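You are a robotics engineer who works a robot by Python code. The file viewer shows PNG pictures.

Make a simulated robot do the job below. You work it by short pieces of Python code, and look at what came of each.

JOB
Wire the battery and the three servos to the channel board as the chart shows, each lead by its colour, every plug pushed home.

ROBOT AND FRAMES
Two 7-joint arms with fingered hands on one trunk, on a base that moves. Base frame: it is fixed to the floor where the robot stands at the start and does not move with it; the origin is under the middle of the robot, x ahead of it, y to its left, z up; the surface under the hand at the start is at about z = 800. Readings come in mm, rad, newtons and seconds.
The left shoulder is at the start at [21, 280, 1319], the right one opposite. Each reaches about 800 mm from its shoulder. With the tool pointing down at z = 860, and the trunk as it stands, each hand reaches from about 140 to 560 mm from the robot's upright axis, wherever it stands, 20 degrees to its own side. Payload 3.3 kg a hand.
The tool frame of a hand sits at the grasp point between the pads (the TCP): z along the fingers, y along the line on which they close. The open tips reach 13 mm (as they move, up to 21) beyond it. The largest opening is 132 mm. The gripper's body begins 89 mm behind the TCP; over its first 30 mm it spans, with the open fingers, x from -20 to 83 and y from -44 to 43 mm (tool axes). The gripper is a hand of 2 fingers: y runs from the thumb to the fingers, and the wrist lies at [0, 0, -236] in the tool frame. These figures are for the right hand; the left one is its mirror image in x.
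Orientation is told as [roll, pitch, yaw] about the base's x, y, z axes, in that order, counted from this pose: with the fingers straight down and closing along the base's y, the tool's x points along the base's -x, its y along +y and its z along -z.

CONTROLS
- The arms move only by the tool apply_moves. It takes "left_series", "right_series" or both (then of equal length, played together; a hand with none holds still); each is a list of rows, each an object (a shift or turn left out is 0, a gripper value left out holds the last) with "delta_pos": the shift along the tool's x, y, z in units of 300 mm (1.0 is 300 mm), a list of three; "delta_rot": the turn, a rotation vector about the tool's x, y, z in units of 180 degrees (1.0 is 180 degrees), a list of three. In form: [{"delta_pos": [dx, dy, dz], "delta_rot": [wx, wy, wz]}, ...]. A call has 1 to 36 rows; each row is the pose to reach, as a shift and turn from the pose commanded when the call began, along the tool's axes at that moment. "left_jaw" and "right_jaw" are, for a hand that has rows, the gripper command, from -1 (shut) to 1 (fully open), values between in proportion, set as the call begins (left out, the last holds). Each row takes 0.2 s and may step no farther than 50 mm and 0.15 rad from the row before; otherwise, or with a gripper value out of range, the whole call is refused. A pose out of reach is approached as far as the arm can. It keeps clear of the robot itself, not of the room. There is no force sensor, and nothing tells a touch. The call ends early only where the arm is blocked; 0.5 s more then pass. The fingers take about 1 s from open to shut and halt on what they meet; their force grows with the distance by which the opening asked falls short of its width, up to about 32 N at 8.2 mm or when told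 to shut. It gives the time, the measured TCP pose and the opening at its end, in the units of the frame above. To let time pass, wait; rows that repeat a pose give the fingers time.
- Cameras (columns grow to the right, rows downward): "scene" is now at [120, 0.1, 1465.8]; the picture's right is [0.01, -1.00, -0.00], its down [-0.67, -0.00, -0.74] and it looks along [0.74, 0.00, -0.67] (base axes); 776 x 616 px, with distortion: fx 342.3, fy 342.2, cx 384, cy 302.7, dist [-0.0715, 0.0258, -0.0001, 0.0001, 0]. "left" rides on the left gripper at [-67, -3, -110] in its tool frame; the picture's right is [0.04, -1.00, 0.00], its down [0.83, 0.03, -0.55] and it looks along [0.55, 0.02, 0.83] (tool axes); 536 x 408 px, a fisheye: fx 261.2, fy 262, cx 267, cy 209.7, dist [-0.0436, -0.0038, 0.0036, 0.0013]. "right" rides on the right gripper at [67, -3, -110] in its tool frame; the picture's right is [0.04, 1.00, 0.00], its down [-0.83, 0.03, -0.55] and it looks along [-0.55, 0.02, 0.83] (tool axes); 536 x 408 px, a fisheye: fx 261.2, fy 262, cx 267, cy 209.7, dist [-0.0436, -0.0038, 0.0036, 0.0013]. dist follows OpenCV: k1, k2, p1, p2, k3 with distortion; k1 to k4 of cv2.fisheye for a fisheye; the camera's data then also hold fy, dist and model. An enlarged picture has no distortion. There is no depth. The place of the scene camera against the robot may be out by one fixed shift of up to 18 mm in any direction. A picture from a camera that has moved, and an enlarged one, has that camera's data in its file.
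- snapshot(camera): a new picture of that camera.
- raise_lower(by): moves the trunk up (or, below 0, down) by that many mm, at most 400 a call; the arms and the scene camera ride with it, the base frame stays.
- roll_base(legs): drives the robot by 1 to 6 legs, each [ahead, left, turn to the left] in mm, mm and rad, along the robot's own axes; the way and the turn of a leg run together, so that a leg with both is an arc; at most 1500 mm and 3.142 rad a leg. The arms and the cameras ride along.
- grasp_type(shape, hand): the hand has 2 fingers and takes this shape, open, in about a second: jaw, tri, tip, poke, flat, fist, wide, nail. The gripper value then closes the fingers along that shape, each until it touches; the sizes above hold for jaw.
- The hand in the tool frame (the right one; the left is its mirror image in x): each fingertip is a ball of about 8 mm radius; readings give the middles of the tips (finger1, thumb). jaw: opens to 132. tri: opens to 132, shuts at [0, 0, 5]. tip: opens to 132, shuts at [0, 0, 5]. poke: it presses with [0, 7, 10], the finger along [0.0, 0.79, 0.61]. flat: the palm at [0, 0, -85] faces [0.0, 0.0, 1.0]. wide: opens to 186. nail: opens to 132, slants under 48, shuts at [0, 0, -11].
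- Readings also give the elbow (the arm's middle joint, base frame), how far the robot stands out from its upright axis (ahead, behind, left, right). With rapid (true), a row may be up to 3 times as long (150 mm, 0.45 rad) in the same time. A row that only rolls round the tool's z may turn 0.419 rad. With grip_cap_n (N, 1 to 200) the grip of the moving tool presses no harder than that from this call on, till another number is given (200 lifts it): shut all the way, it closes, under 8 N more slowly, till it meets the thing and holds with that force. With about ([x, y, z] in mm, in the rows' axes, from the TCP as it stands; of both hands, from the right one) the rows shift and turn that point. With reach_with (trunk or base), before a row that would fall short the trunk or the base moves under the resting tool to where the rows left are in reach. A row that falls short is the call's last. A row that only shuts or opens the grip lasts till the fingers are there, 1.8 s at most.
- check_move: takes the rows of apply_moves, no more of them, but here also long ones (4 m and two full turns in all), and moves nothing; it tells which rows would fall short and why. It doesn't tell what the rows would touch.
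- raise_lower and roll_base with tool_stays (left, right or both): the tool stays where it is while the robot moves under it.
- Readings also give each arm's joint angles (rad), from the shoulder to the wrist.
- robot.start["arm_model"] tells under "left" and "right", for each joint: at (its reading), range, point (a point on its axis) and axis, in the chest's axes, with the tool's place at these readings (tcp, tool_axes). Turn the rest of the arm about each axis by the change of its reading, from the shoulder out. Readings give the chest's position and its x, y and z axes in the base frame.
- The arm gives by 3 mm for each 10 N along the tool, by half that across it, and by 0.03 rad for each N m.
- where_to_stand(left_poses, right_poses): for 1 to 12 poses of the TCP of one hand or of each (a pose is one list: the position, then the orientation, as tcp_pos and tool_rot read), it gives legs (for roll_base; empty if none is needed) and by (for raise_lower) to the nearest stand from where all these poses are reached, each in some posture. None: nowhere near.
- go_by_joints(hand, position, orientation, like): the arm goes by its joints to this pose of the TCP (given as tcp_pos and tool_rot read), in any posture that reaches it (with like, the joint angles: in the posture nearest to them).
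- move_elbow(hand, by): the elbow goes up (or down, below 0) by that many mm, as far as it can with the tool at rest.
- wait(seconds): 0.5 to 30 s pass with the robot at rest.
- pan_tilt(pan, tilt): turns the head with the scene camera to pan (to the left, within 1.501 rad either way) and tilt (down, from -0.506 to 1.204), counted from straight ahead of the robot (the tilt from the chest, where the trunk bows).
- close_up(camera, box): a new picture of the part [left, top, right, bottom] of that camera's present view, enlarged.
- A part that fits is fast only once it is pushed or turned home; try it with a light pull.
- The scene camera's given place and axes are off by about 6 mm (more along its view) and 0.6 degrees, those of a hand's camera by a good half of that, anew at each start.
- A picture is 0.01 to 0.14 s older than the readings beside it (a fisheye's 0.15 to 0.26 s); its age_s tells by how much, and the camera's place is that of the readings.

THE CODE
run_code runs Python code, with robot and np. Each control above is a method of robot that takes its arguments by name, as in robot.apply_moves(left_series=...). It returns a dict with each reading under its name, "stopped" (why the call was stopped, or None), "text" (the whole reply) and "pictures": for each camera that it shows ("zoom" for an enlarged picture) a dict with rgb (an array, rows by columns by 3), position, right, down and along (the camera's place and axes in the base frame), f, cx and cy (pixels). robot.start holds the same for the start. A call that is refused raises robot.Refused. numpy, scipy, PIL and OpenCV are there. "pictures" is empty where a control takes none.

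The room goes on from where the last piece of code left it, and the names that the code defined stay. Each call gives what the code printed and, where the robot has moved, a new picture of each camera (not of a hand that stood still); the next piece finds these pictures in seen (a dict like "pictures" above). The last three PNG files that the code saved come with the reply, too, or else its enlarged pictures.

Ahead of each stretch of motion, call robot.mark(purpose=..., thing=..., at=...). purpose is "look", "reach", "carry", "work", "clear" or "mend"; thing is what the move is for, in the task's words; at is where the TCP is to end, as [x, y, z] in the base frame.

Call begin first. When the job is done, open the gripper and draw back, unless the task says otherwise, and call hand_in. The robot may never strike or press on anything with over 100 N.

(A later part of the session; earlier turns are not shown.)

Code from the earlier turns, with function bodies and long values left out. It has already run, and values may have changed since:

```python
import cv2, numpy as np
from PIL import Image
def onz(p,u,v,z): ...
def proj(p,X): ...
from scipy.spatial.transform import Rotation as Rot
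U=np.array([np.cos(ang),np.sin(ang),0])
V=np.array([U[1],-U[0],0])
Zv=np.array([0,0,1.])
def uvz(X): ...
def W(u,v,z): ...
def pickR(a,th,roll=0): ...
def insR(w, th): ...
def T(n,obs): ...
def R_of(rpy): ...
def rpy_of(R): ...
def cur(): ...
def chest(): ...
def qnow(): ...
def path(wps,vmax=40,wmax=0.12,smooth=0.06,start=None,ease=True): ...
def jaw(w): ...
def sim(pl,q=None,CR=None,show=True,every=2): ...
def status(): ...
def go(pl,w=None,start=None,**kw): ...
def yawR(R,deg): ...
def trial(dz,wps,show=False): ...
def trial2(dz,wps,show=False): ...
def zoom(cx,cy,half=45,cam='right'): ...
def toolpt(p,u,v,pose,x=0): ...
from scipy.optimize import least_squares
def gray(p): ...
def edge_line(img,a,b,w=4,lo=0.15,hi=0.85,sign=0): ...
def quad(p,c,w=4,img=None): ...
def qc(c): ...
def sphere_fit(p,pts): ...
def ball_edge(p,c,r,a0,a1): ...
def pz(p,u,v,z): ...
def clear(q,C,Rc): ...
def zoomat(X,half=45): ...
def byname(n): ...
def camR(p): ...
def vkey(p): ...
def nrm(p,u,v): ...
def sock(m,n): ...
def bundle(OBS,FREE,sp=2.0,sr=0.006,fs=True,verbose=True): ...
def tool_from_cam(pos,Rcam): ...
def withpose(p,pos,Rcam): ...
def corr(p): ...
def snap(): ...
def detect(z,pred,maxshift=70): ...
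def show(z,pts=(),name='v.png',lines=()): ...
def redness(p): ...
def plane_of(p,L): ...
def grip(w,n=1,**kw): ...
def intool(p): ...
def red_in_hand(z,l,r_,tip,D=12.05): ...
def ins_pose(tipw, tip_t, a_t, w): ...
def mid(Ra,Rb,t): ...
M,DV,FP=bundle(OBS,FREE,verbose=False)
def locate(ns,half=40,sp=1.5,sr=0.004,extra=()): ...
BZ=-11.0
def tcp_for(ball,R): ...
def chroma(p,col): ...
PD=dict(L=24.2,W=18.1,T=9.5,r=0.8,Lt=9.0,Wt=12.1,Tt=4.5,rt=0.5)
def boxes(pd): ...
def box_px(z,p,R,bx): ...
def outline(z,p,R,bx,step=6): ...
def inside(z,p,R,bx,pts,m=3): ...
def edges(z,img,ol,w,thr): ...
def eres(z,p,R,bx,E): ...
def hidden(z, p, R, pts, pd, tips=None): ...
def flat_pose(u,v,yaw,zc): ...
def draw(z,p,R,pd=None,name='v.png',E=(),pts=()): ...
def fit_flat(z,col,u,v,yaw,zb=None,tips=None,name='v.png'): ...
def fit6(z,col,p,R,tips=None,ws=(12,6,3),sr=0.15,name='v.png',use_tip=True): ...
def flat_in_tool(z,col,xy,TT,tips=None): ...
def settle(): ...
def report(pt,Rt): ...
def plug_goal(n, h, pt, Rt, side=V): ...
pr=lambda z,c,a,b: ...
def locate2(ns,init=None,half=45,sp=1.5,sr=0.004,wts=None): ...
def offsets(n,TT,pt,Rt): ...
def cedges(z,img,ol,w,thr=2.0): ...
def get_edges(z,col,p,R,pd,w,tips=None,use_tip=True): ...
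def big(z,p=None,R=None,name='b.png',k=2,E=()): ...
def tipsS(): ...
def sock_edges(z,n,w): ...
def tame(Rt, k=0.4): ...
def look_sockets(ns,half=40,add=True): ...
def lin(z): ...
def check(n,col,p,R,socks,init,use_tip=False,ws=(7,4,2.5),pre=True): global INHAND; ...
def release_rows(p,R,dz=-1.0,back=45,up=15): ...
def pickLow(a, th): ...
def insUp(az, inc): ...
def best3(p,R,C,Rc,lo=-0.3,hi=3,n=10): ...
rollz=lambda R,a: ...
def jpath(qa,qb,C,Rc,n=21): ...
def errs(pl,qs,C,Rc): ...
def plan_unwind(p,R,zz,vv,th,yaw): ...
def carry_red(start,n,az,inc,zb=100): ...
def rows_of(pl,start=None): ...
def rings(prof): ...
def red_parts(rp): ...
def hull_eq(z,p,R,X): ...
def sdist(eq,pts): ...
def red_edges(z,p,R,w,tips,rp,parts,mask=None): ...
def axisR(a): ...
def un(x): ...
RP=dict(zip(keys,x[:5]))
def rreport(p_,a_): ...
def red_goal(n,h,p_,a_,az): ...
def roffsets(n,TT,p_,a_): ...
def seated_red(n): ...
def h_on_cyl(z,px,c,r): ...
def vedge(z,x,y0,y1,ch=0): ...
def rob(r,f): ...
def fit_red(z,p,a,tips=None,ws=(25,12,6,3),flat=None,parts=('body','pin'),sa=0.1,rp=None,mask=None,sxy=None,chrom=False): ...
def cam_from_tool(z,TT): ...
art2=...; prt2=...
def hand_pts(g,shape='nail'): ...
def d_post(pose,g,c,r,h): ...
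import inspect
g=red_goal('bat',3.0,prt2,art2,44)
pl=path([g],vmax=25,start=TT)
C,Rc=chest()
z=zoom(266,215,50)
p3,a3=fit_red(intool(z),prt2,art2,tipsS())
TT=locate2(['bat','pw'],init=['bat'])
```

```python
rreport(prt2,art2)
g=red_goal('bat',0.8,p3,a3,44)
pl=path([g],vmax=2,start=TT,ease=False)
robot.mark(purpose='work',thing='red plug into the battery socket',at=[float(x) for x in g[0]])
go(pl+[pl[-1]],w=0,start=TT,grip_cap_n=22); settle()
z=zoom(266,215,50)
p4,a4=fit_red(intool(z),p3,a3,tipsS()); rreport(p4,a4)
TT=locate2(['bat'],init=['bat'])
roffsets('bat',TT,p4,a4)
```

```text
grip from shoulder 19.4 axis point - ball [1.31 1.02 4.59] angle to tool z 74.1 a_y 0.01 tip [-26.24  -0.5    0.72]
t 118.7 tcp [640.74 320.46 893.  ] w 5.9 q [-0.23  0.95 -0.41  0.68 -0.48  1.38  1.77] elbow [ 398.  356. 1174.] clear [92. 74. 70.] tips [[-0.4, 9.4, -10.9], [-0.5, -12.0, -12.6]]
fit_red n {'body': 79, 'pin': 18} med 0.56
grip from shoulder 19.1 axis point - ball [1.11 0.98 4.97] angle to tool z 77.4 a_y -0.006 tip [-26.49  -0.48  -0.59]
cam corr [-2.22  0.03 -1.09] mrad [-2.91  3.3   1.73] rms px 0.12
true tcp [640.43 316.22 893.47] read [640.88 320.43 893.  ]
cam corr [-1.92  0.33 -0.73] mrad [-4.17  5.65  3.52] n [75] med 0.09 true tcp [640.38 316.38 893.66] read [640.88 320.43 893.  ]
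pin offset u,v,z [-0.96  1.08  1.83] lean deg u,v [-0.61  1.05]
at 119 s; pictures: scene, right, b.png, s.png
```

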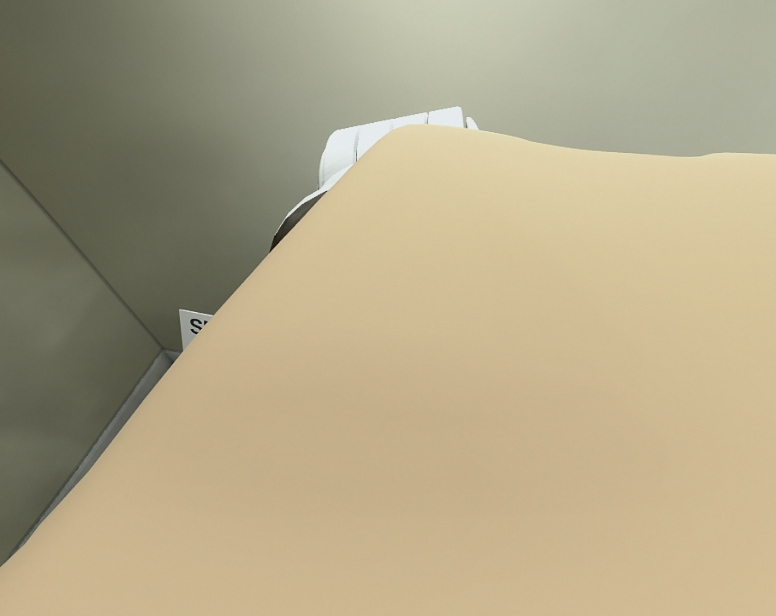

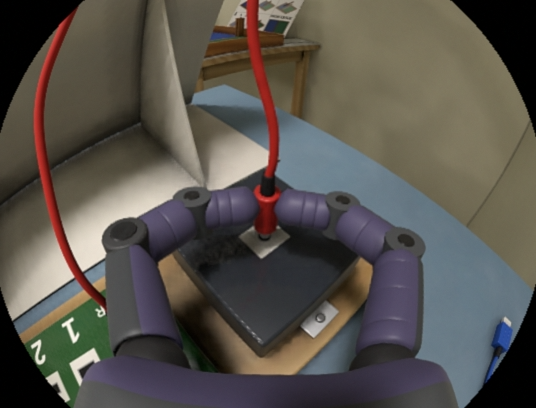

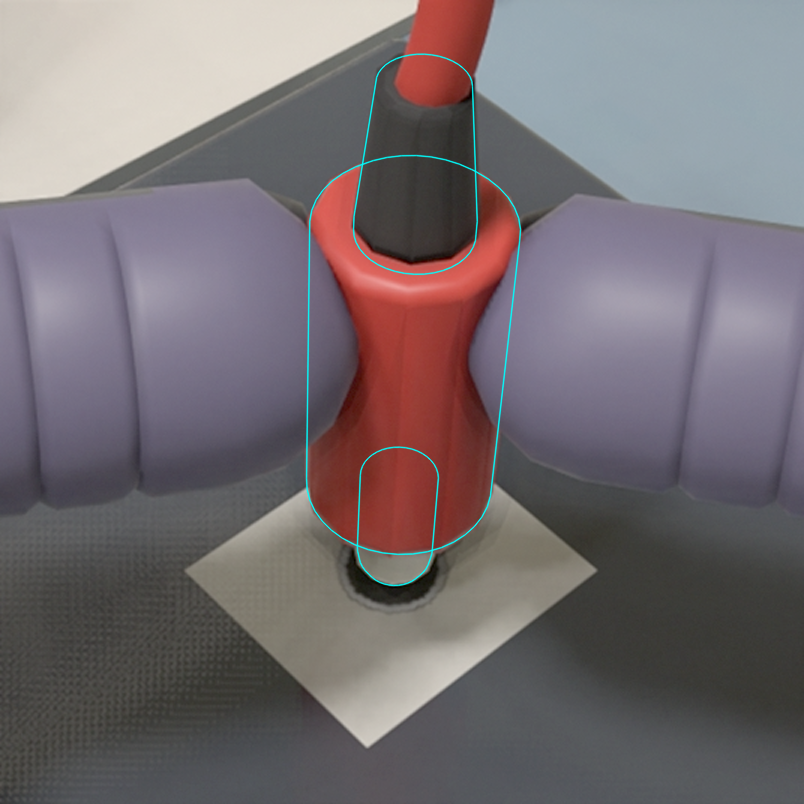

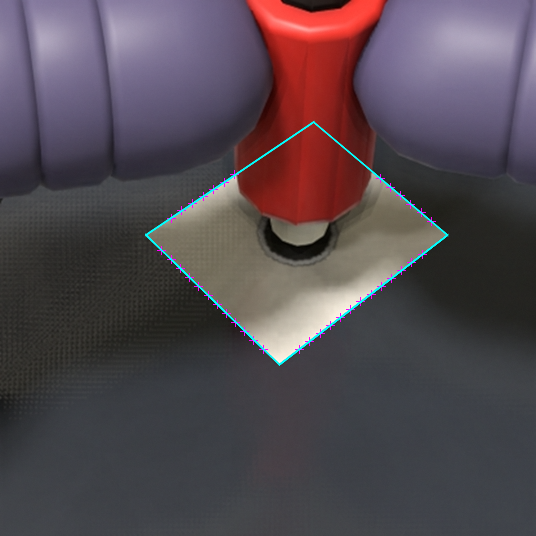

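```python
p,R=TT
p1=p+0.5*U-0.55*V
pl=[(p1-2.0*Zv,R),(p1-4.5*Zv,R),(p1-7*Zv,R),(p1-9.5*Zv,R),(p1-12*Zv,R),(p1-13.5*Zv,R)]
robot.mark(purpose='work',thing='push the red plug home in the battery',at=[float(x) for x in pl[-1][0]])
go(pl,start=TT); settle()
z=zoom(266,215,50)
p5,a5=fit_red(intool(z),p4,a4,tipsS(),parts=('body',)); rreport(p5,a5)
TT=locate2(['bat'],init=['bat'])
roffsets('bat',TT,p5,a5)
```

```text
t 120.7 tcp [642.32 318.03 882.2 ] w 5.2 q [-0.11  0.9  -0.56  0.52 -0.38  1.46  1.83] elbow [ 415.  347. 1155.] clear [80. 75. 57.] tips [[-0.4, 9.4, -10.9], [-0.5, -12.0, -12.6]]
fit_red n {'body': 80} med 0.36
grip from shoulder 16.9 axis point - ball [0.91 0.94 4.08] angle to tool z 76.9 a_y -0.04 tip [-24.53  -1.4   -1.74]
bat rejected 507 2.4
Traceback (most recent call last):
  File "code107", line 8, in <module>
    TT=locate2(['bat'],init=['bat'])
  File "code59", line 22, in locate2
    if init: locate(init); x=DV[key].copy()
             ~~~~~~^^^^^^
  File "code49", line 4, in locate
    p=oo[0][1]; o0=np.array(p['position'],float); R0_=camR(p)
      ~~^^^
IndexError: list index out of range
at 121 s; pictures: scene, right, b.png
```

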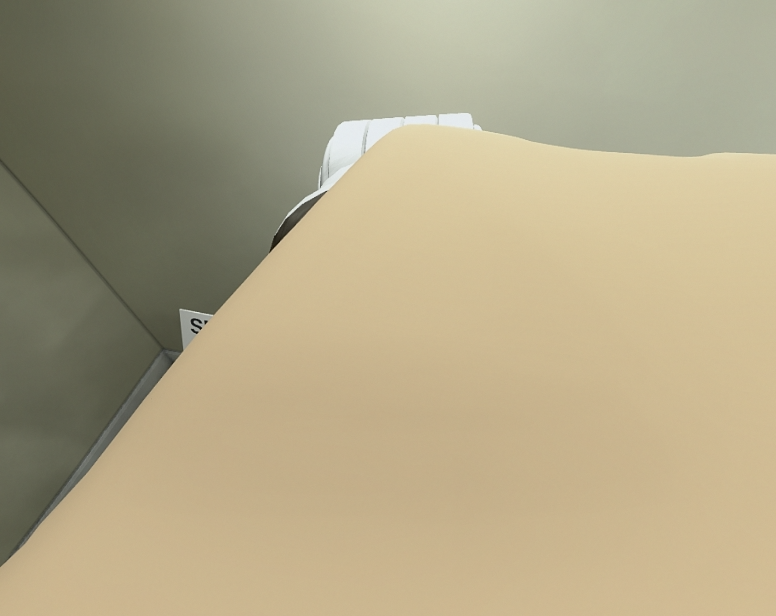

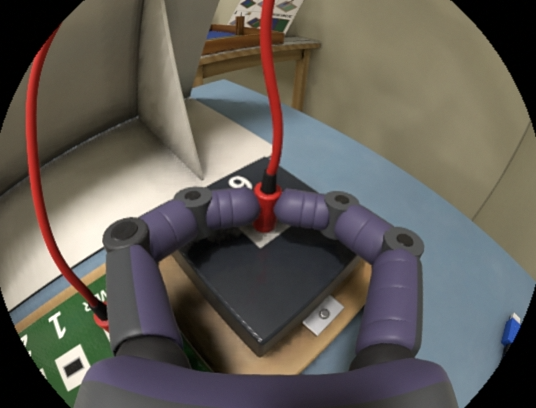

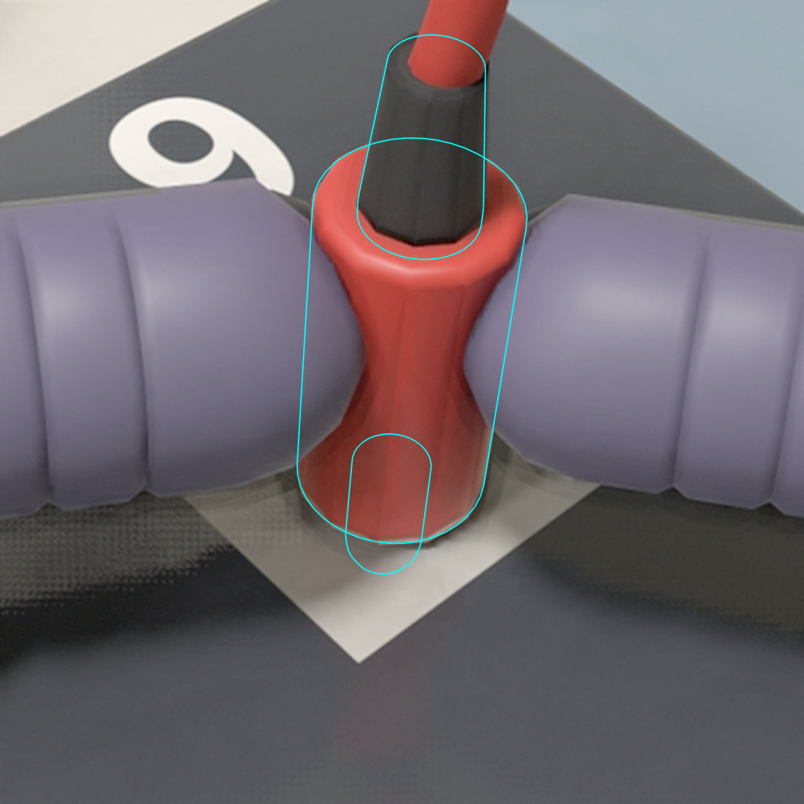

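```python
def locate3(ns,x0,half=45,sp=1.5,sr=0.004):
    full=snap(); key=vkey(full); o0=np.array(full['position'],float); R0_=camR(full)
    x=np.array(x0,float); zs=[]
    for n in ns:
        px=proj(full,sock(M,n)[0])[0]; zs.append(zoom(px[0],px[1],half))
    for w in (14,7,4,2.5):
        DV[key]=x; EE=[sock_edges(corr(z),n,w) for z,n in zip(zs,ns)]
        def res(x):
            Rr=Rot.from_rotvec(x[3:]).as_matrix()@R0_; r=[(x[:3]-x0[:3])/sp,(x[3:]-x0[3:])/sr]
            for k,(z,E) in enumerate(zip(zs,EE)):
                if not E: continue
                zz=withpose(z,o0+x[:3],Rr); A=proj(zz,[e[0] for e in E]); B=proj(zz,[e[1] for e in E]); X=np.array([e[2] for e in E])
                d=(B-A)/np.linalg.norm(B-A,axis=1)[:,None]; r.append((d[:,0]*(X-A)[:,1]-d[:,1]*(X-A)[:,0])/0.8)
            return np.concatenate(r)
        s=least_squares(res,x,loss='cauchy',f_scale=max(1,w/3),x_scale='jac'); x=s.x
    DV[key]=x; c=corr(full); TT=tool_from_cam(c['position'],camR(c))
    print('cam corr',np.array([x[:3]@U,x[:3]@V,x[2]]),'mrad',1000*x[3:],'n',[len(e) for e in EE],'med',np.median(np.abs(s.fun)).round(2),'true tcp',uvz(TT[0]),'read',uvz(cur()[0]))
    zc=corr(zs[0]); show(zc,[e[2] for e in EE[0]][::2],'s.png',[(proj(zc,e[0])[0],proj(zc,e[1])[0]) for e in EE[0][::3]])
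    global XL; XL=x.copy()
    return TT
x0=list(DV.values())[-1]; print(x0)
TT=locate3(['bat','c2'],x0)
roffsets('bat',TT,p5,a5)
z=corr(zoom(266,225,30)); c=sock(M,'bat')[0]
im=cv2.resize((np.power(z['rgb']/255,0.6)*255).astype(np.uint8),None,fx=1.7,fy=1.7,interpolation=cv2.INTER_CUBIC)
t=np.linspace(0,2*np.pi,60)
for h,col in ((0,(0,255,0)),(2,(0,255,255))):
    v=proj(z,[c+h*Zv+6.15*(np.cos(a)*U+np.sin(a)*V) for a in t]); cv2.polylines(im,[(((v+0.5)*1.7-0.5)*16).round().astype(np.int32)],True,col,1,cv2.LINE_AA,4)
Image.fromarray(im).save('b.png')
```

```text
[-1.43 -1.32 -0.73 -0.    0.01  0.  ]
cam corr [-0.68 -1.09 -0.87] mrad [-5.51  7.67  5.35] n [53, 133] med 0.31 true tcp [642.77 315.18 880.07] read [642.32 318.03 882.1 ]
pin offset u,v,z [ 0.29 -0.33 -9.6 ] lean deg u,v [-1.77 -0.76]
at 121 s; pictures: s.png, b.png
```

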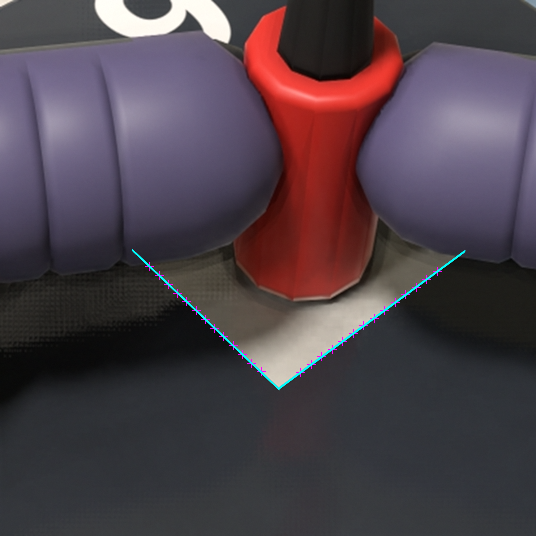

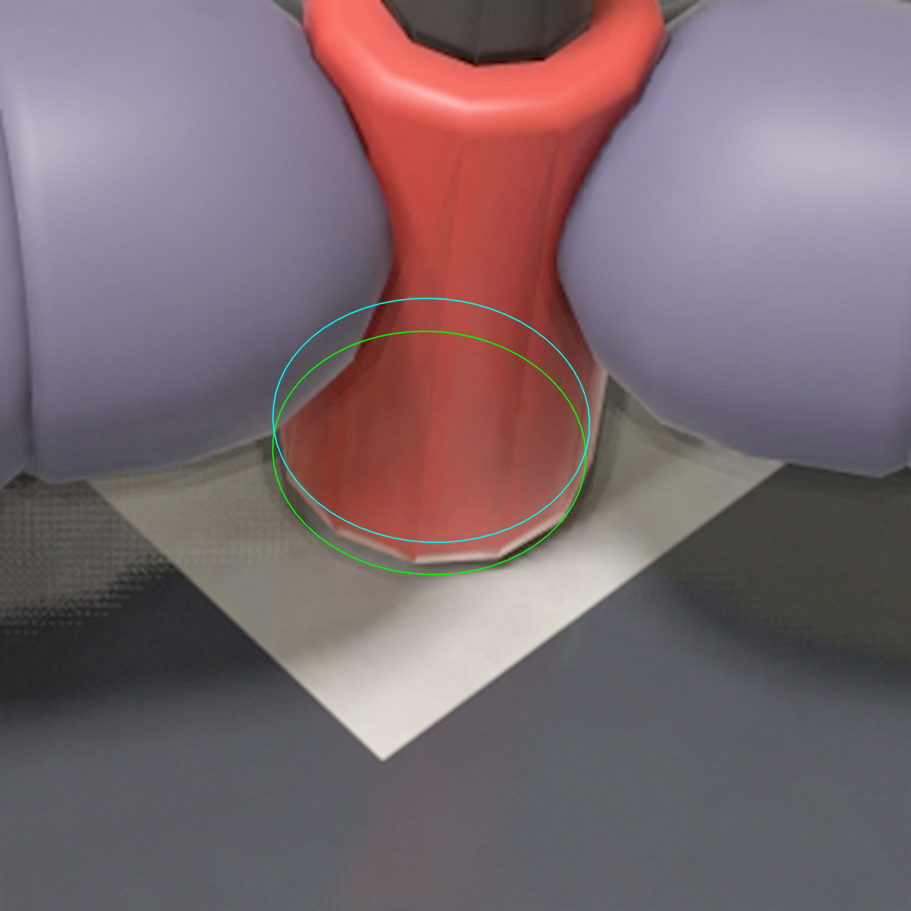

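```python
def rimview(n,half=30,fn='b.png',hs=(0,2)):
    c=sock(M,n)[0]; px=proj(corr(snap()),c)[0]; z=corr(zoom(px[0],px[1],half))
    im=cv2.resize((np.power(z['rgb']/255,0.6)*255).astype(np.uint8),None,fx=1.7,fy=1.7,interpolation=cv2.INTER_CUBIC)
    t=np.linspace(0,2*np.pi,60)
    for h,col in zip(hs,((0,255,0),(0,255,255))):
        v=proj(z,[c+h*Zv+6.15*(np.cos(a)*U+np.sin(a)*V) for a in t]); cv2.polylines(im,[(((v+0.5)*1.7-0.5)*16).round().astype(np.int32)],True,col,1,cv2.LINE_AA,4)
    Image.fromarray(im).save(fn)
p,R=TT
go([(p-1.6*Zv,R),(p-1.6*Zv,R)],start=TT); settle()
z=zoom(266,215,50)
p6,a6=fit_red(intool(z),p5,a5,tipsS(),parts=('body',)); rreport(p6,a6)
TT=locate3(['bat','c2'],XL)
roffsets('bat',TT,p6,a6); rimview('bat')
```

```text
t 121.6 tcp [643.41 318.74 880.5 ] w 4.8 q [-0.1   0.9  -0.57  0.51 -0.36  1.47  1.84] elbow [ 418.  347. 1155.] clear [79. 75. 56.] tips [[-0.4, 9.4, -10.9], [-0.5, -12.0, -12.6]]
fit_red n {'body': 78} med 0.47
grip from shoulder 16.9 axis point - ball [0.97 0.91 3.96] angle to tool z 75.7 a_y -0.042 tip [-24.26  -1.48  -1.38]
cam corr [-1.37 -1.02 -0.95] mrad [-6.1   6.73  6.74] n [53, 134] med 0.28 true tcp [642.78 315.07 879.05] read [643.41 318.74 880.5 ]
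pin offset u,v,z [  0.53  -0.73 -10.44] lean deg u,v [-1.06 -1.52]
at 122 s; pictures: scene, s.png, b.png
```

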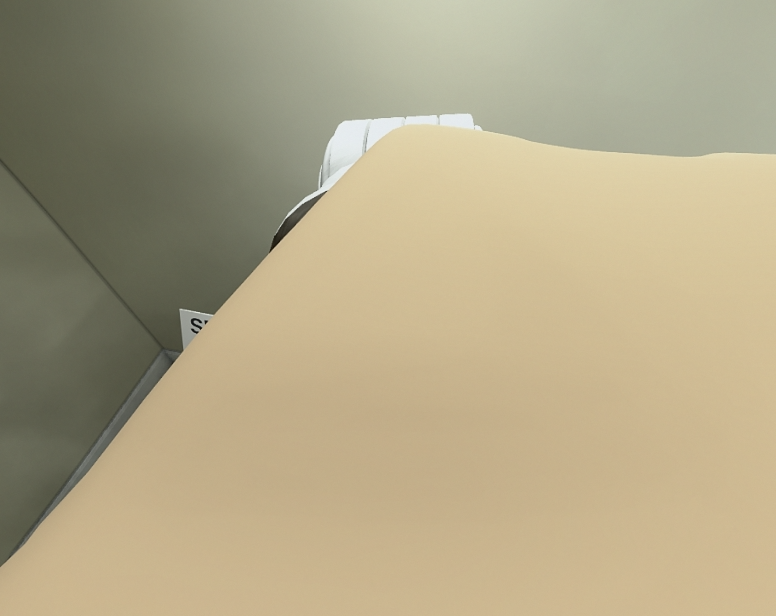

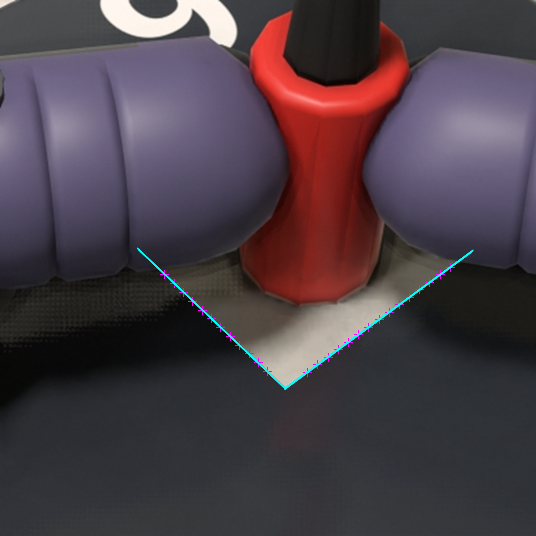

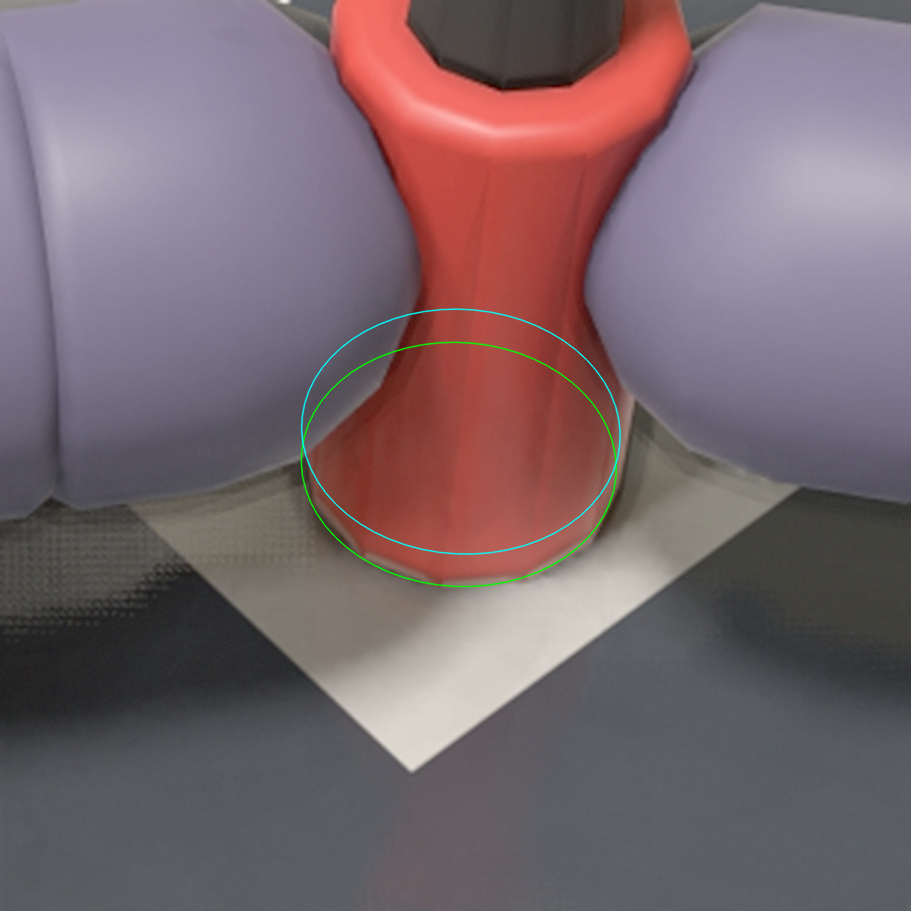

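```python
p,R=TT
go([(p-1.5*Zv,R),(p-1.5*Zv,R)],start=TT); settle()
z=zoom(266,215,50)
p7,a7=fit_red(intool(z),p6,a6,tipsS(),parts=('body',)); rreport(p7,a7)
TT=locate3(['bat','c2'],XL)
roffsets('bat',TT,p7,a7); rimview('bat')
```

```text
t 122.6 tcp [643.47 318.66 880.3 ] w 4.8 q [-0.09  0.89 -0.59  0.48 -0.35  1.49  1.85] elbow [ 422.  342. 1154.] clear [77. 75. 57.] tips [[-0.4, 9.4, -10.9], [-0.5, -12.0, -12.6]]
fit_red n {'body': 80} med 0.51
grip from shoulder 16.6 axis point - ball [0.94 0.86 4.01] angle to tool z 76.4 a_y -0.036 tip [-24.14  -1.36  -1.68]
cam corr [-1.33 -1.1  -0.87] mrad [-7.16  6.69  6.88] n [53, 130] med 0.29 true tcp [642.84 314.87 878.72] read [643.52 318.57 880.2 ]
pin offset u,v,z [  0.53  -0.66 -10.59] lean deg u,v [-1.2 -0.8]
at 123 s; pictures: scene, s.png, b.png
```

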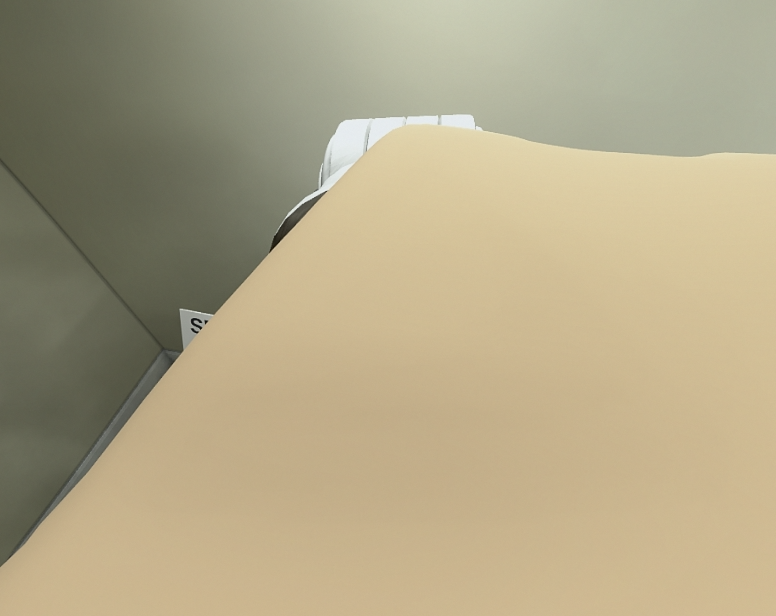

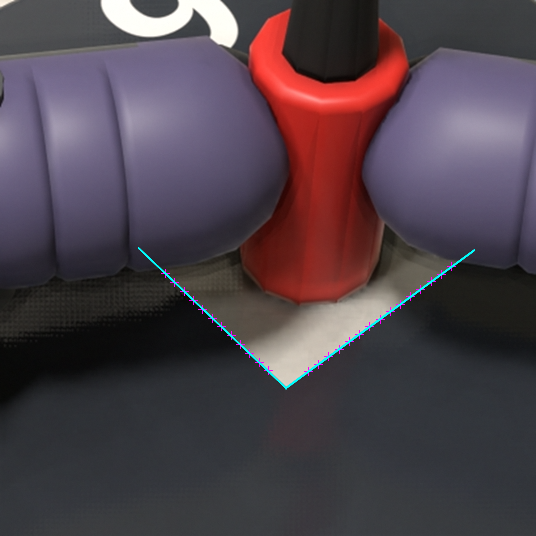

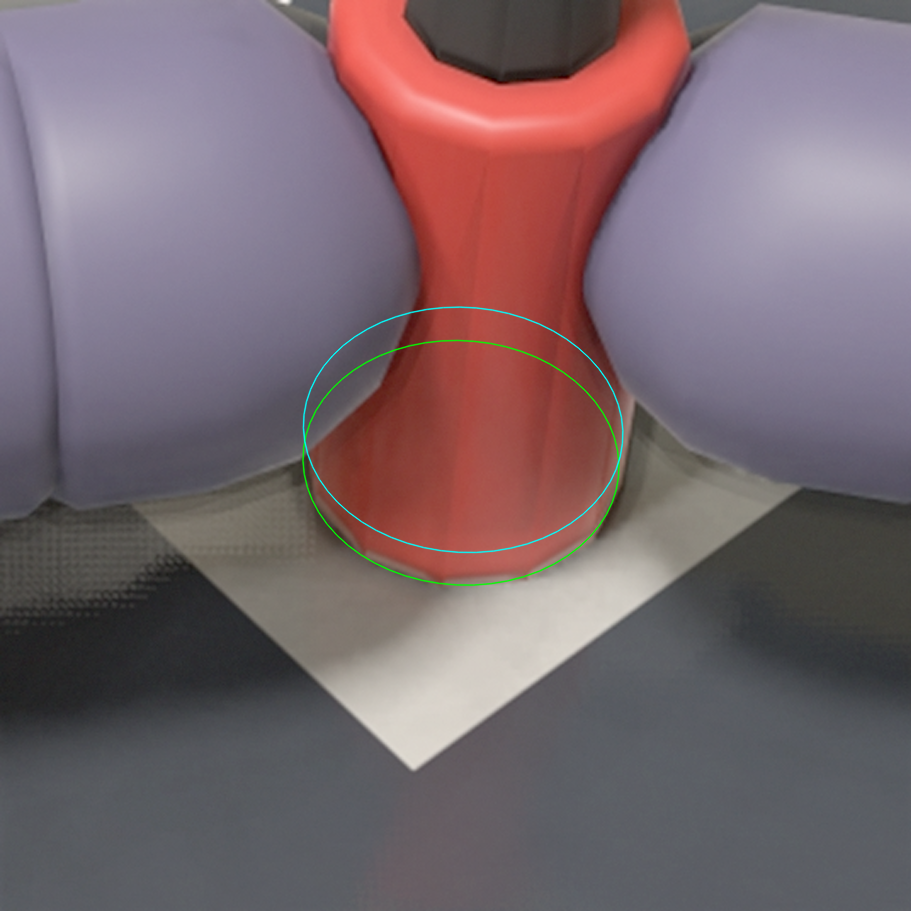

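```python
p,R=TT
robot.mark(purpose='work',thing='light pull on the red plug in the battery',at=[float(x) for x in p+3*Zv])
go([(p+2.2*Zv,R),(p+4.4*Zv,R)],start=TT); settle()
z=zoom(266,215,50)
p8,a8=fit_red(intool(z),p7,a7,tipsS(),parts=('body',)); rreport(p8,a8)
TT=locate3(['bat','c2'],XL)
roffsets('bat',TT,p8,a8); rimview('bat')
```

```text
t 123.9 tcp [643.13 318.8  880.5 ] w 4.2 q [-0.12  0.9  -0.54  0.54 -0.39  1.45  1.82] elbow [ 416.  346. 1161.] clear [82. 74. 57.] tips [[-0.4, 9.4, -10.9], [0.4, -11.7, -10.8]]
fit_red n {'body': 83} med 0.55
grip from shoulder 16.3 axis point - ball [ 0.59 -0.02  2.2 ] angle to tool z 74.9 a_y -0.031 tip [-24.01  -1.15  -1.21]
cam corr [-0.12  0.08 -2.26] mrad [-8.11  7.84  6.86] n [52, 135] med 0.3 true tcp [642.32 315.27 879.27] read [643.   318.83 880.6 ]
pin offset u,v,z [  0.41  -0.47 -10.  ] lean deg u,v [-0.13 -1.65]
at 124 s; pictures: scene, s.png, b.png
```

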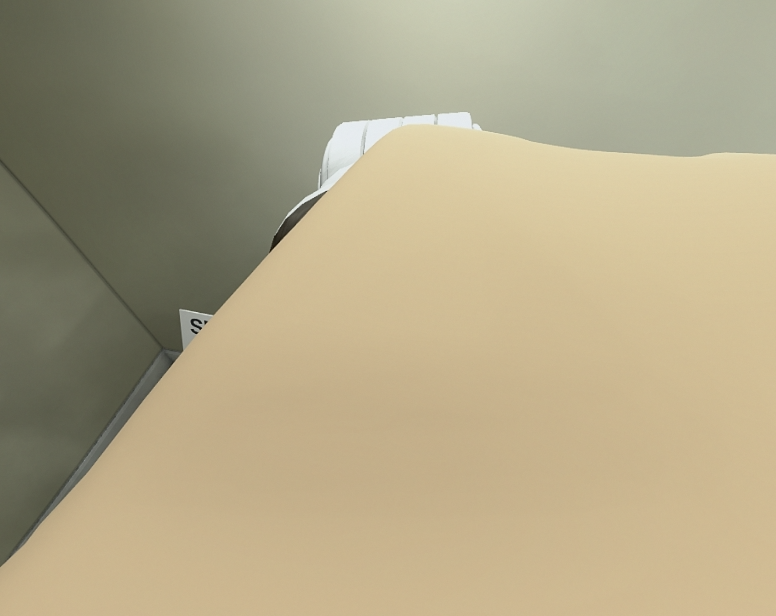

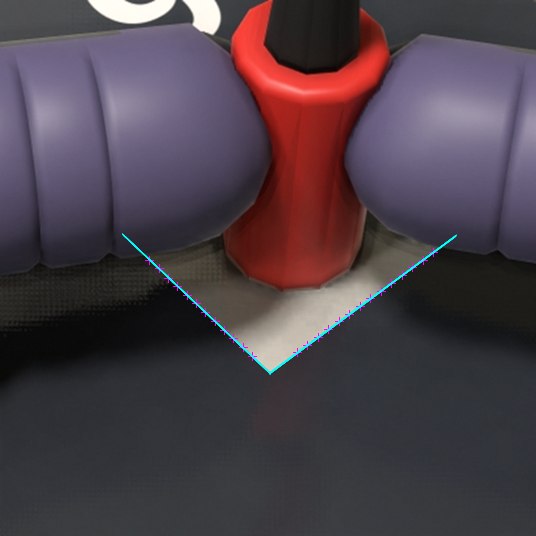

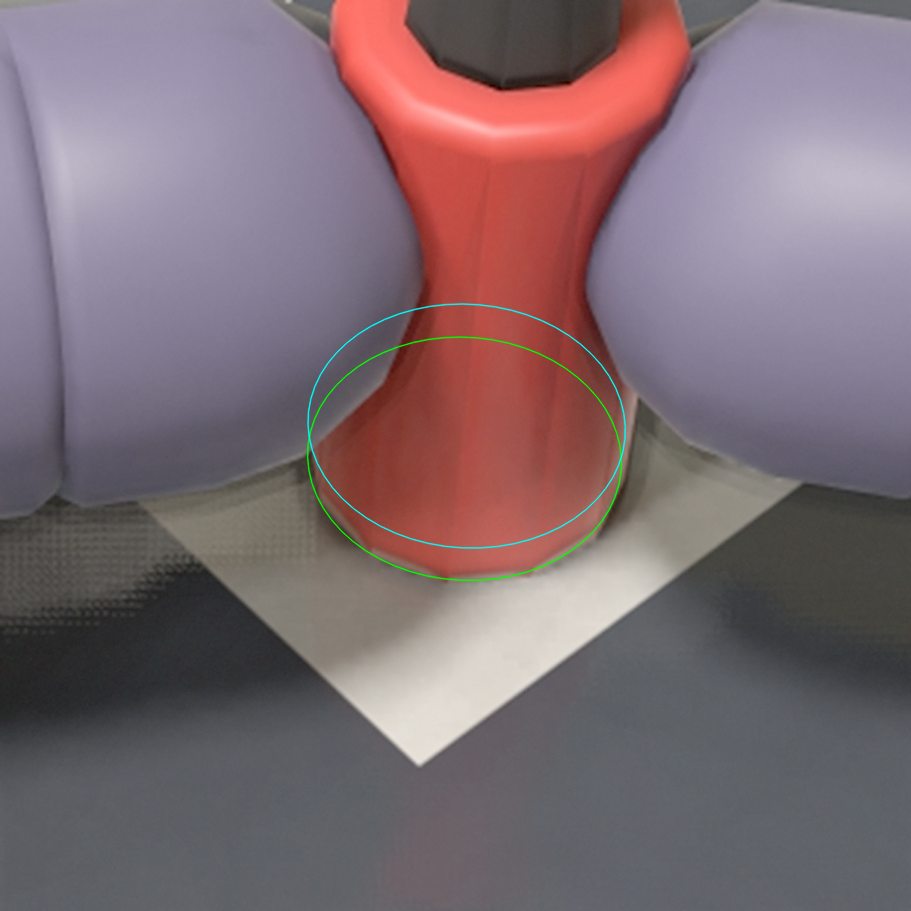

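```python
p,R=TT
pl=release_rows(p,R,dz=0.0,back=45,up=18)
robot.mark(purpose='clear',thing='red plug in the battery',at=[float(x) for x in pl[-1][0]])
go(pl,w=26,start=TT); settle()
INHAND=None
TT=locate2(['c1','c2','bat'],init=['c1','c2'])
rimview('pw',half=24); rimview('bat',half=24,fn='v.png')
```

```text
t 126.7 tcp [610.26 350.51 909.7 ] w 26.7 q [-0.26  0.99 -0.44  0.58 -0.47  1.52  1.77] elbow [ 397.  366. 1181.] clear [100.  43.  88.] tips [[-0.2, 21.1, -11.4], [0.4, -21.7, -11.6]]
c1 rejected 363 2.8
cam corr [-2.02  0.69 -0.77] mrad [-1.81  0.54  2.16] rms px 0.11
true tcp [611.55 347.84 909.92] read [610.62 350.14 909.8 ]
cam corr [-2.13  0.74 -1.3 ] mrad [-0.11  1.7   2.77] n [13, 53, 58] med 0.11 true tcp [611.4  347.67 909.52] read [610.62 350.14 909.8 ]
at 127 s; pictures: scene, right, s.png, b.png, v.png
```

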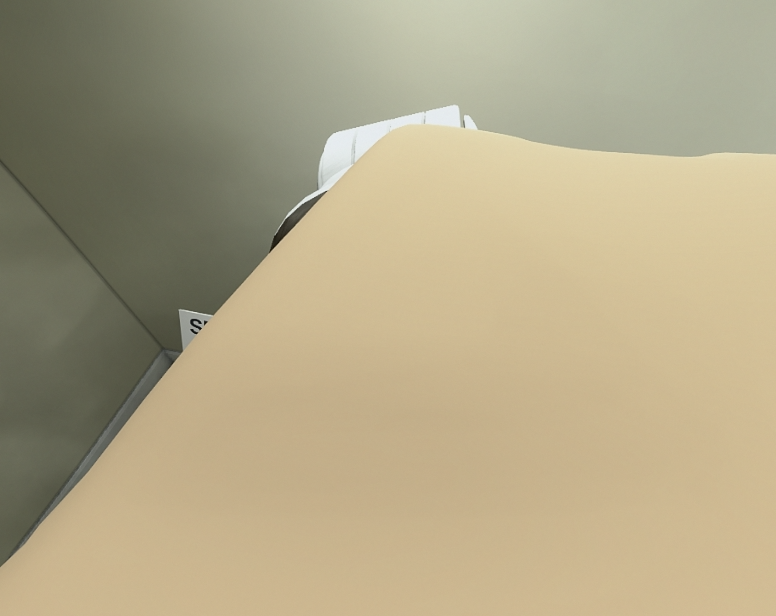

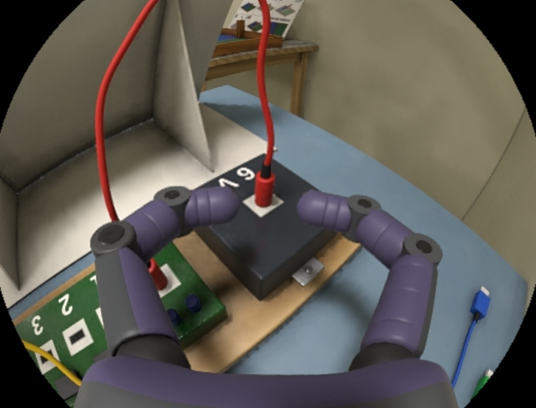

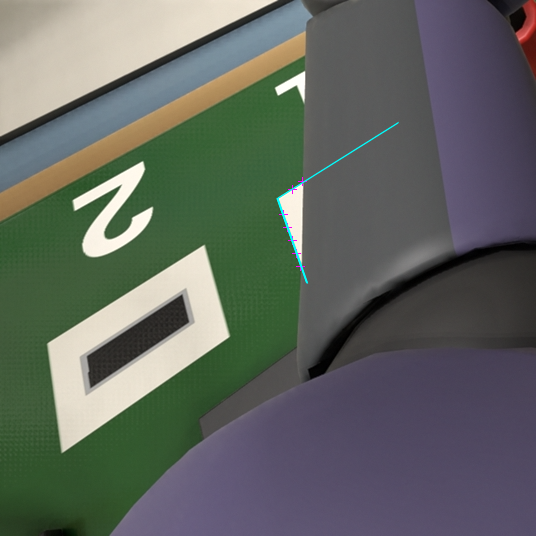

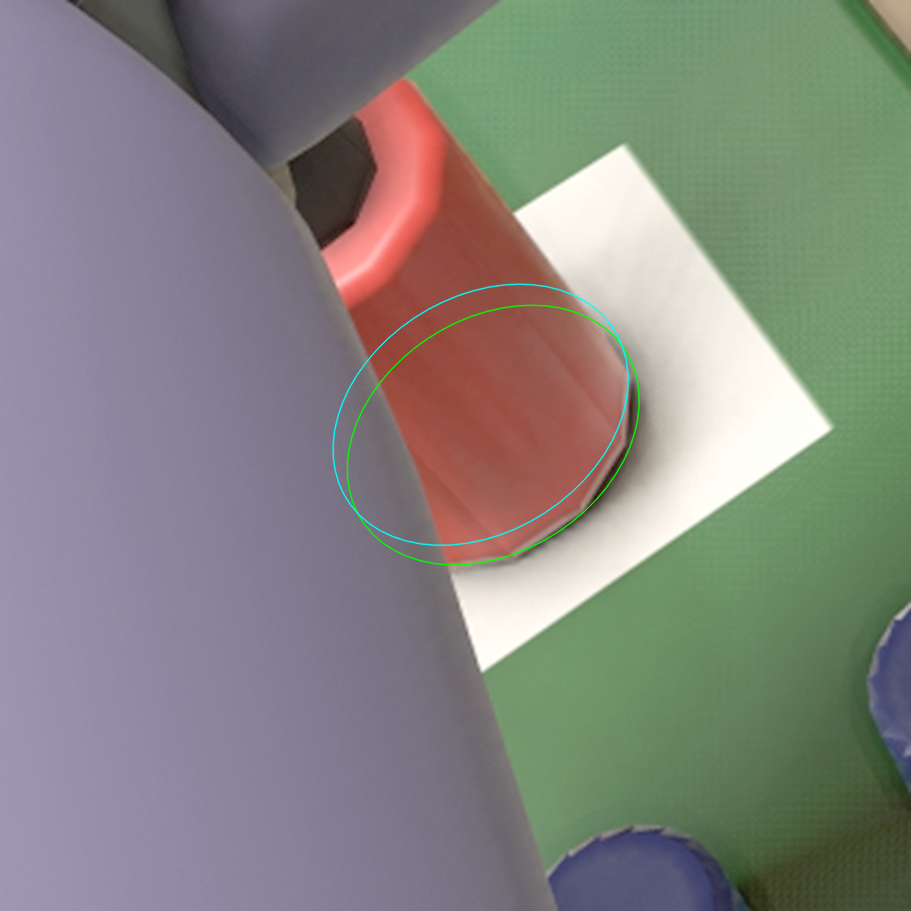

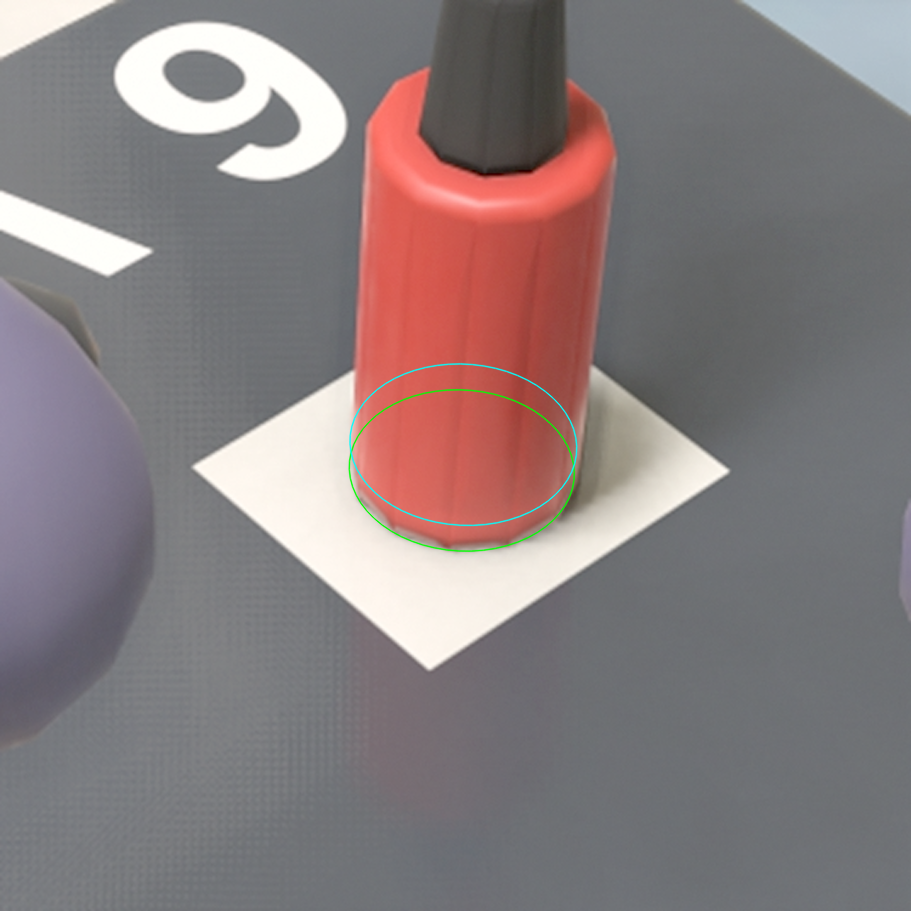

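```python
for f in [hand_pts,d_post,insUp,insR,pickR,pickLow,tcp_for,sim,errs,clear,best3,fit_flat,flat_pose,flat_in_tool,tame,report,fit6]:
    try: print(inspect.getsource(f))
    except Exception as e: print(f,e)
print(BZ,PD,RP)
s=corr(snap())
for nm,px,zz in [('bat front-left top',(261,277),866.2),('bat left',(186,222),866.2),('bat right',(330,232),866.2),('blueA tip',(486,288),825),('blueA back',(478,318),825),('greenA',(489,372),825)]:
    print(nm,uvz(onz(s,px,zz)))
```

```text
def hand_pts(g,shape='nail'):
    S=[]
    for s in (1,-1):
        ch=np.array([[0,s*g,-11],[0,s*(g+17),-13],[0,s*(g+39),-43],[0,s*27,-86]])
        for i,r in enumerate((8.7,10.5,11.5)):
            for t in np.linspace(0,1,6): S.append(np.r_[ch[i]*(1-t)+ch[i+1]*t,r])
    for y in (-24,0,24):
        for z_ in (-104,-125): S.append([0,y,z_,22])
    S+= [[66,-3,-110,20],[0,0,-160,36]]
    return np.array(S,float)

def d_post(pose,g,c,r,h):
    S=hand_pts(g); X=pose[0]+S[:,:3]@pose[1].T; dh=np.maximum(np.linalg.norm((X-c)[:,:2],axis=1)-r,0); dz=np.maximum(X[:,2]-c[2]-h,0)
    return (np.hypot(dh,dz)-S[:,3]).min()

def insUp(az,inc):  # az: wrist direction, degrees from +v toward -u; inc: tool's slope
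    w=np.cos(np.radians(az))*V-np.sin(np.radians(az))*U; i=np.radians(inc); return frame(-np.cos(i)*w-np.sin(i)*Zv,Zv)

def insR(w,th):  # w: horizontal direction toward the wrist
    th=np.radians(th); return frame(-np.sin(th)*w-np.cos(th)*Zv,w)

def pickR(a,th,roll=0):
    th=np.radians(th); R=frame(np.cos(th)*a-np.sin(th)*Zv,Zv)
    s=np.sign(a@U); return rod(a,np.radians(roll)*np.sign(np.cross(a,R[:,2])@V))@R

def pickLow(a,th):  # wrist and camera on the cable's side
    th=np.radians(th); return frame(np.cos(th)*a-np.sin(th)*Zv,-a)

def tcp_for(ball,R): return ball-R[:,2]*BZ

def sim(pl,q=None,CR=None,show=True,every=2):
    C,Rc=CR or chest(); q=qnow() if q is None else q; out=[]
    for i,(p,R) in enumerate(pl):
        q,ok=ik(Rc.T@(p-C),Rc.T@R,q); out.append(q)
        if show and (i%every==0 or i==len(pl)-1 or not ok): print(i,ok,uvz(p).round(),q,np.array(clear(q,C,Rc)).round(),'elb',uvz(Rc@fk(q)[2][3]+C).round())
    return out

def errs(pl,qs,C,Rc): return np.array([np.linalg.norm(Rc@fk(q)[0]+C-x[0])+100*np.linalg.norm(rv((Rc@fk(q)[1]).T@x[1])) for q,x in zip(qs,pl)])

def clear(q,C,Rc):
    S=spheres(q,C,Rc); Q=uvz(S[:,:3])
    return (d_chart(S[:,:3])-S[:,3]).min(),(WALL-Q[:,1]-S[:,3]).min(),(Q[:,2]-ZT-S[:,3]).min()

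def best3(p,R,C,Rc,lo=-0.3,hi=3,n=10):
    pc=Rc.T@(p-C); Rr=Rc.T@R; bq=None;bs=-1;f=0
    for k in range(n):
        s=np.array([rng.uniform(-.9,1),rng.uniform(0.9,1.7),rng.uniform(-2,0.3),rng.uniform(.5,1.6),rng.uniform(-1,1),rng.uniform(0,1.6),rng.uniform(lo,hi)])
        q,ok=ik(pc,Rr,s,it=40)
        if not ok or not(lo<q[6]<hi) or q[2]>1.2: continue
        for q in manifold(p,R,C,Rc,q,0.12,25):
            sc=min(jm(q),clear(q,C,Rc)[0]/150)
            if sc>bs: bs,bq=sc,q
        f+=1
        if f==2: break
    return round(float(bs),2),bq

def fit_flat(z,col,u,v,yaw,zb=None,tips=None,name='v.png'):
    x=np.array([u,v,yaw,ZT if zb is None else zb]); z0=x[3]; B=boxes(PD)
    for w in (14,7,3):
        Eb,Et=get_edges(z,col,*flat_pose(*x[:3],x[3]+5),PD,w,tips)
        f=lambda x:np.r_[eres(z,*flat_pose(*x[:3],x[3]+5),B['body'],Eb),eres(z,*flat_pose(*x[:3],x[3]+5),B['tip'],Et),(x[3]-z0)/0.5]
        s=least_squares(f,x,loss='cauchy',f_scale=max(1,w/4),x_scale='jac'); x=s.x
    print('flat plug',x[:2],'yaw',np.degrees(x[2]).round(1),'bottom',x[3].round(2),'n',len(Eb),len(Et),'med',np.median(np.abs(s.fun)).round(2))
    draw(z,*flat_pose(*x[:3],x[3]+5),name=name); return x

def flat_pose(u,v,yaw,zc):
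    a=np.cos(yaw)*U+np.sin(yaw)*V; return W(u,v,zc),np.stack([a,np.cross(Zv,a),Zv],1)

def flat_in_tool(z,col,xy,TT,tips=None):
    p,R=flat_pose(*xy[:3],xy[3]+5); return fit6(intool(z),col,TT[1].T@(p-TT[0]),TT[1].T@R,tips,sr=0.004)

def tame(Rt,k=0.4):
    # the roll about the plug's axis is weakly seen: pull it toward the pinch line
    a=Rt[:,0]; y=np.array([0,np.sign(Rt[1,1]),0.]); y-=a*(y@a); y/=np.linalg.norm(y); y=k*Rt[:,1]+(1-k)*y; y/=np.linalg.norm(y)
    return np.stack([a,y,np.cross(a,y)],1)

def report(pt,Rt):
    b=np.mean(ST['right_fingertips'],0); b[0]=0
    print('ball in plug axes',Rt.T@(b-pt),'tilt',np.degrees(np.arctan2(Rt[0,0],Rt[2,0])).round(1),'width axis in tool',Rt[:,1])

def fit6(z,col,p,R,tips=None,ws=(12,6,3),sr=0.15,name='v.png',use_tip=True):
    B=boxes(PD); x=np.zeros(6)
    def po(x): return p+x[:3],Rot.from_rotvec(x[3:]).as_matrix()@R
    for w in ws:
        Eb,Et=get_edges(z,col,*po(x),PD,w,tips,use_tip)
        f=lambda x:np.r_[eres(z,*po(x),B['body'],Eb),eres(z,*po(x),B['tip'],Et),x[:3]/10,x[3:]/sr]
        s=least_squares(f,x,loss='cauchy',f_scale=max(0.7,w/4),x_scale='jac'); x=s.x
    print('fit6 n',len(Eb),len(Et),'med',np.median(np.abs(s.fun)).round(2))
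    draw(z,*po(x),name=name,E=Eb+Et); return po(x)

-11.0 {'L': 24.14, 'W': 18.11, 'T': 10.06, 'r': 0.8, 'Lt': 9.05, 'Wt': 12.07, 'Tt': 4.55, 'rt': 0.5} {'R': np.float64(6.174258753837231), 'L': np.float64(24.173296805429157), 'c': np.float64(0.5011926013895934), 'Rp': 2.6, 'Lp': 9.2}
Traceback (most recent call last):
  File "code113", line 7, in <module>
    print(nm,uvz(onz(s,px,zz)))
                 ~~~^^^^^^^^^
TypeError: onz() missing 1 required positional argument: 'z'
at 127 s; pictures: none, as the robot has not moved
```

```python
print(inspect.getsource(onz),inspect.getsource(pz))
for nm,px,zz in [('bat front-left top',(261,277),866.2),('bat left',(186,222),866.2),('bat right',(330,232),866.2),('blueA tip',(486,288),825),('blueA back',(478,318),825),('greenA',(489,372),825)]:
    print(nm,uvz(onz(s,*px,zz)))
cpw=sock(M,'pw')[0]; cbat=sock(M,'bat')[0]
def d_box(pose,g,u0,u1,v0,v1,z1):
    S=hand_pts(g); X=uvz(pose[0]+S[:,:3]@pose[1].T)
    d=np.stack([np.maximum(np.maximum(u0-X[:,0],X[:,0]-u1),0),np.maximum(np.maximum(v0-X[:,1],X[:,1]-v1),0),np.maximum(X[:,2]-z1,0)],1)
    return (np.linalg.norm(d,axis=1)-S[:,3]).min()
C,Rc=chest()
for az in (10,20,30,40):
  for inc in (14,22):
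    R=insUp(az,inc); pose=(tcp_for(cpw+20*Zv,R),R)
    out=[]
    for g_ in (12,21):
        out+=[min(d_post(pose,g_,W(541,348,852),5.5,11),d_post(pose,g_,W(556,349,852),5.5,11)),d_box(pose,g_,595,680,270,362,866.2)]
    pl=path([pose],start=TT); qs=sim(pl,show=False)
    print(az,inc,np.round(out,1),errs(pl,qs,C,Rc).max().round(1),qs[-1],np.round(clear(qs[-1],C,Rc)))
```

```text
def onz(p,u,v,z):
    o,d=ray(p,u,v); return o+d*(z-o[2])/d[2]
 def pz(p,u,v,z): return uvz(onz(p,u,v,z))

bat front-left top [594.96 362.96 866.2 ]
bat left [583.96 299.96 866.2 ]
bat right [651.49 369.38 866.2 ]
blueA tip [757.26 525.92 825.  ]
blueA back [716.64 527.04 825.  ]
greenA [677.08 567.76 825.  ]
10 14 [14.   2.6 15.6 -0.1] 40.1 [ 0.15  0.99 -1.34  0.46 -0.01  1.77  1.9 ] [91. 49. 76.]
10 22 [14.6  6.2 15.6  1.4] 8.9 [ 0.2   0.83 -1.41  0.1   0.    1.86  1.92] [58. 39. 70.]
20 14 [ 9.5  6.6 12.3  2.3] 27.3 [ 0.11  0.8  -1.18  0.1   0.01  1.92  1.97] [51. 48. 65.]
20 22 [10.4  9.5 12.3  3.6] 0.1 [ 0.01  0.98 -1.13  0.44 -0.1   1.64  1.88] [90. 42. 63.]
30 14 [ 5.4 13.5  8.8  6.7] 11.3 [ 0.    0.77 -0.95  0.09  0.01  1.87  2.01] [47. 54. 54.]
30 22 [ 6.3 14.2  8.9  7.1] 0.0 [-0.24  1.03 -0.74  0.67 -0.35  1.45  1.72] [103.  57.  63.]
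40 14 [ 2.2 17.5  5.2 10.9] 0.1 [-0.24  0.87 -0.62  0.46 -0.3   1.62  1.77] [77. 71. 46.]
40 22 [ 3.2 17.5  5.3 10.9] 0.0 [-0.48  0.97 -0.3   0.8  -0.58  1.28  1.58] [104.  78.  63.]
at 127 s; pictures: none, as the robot has not moved
```

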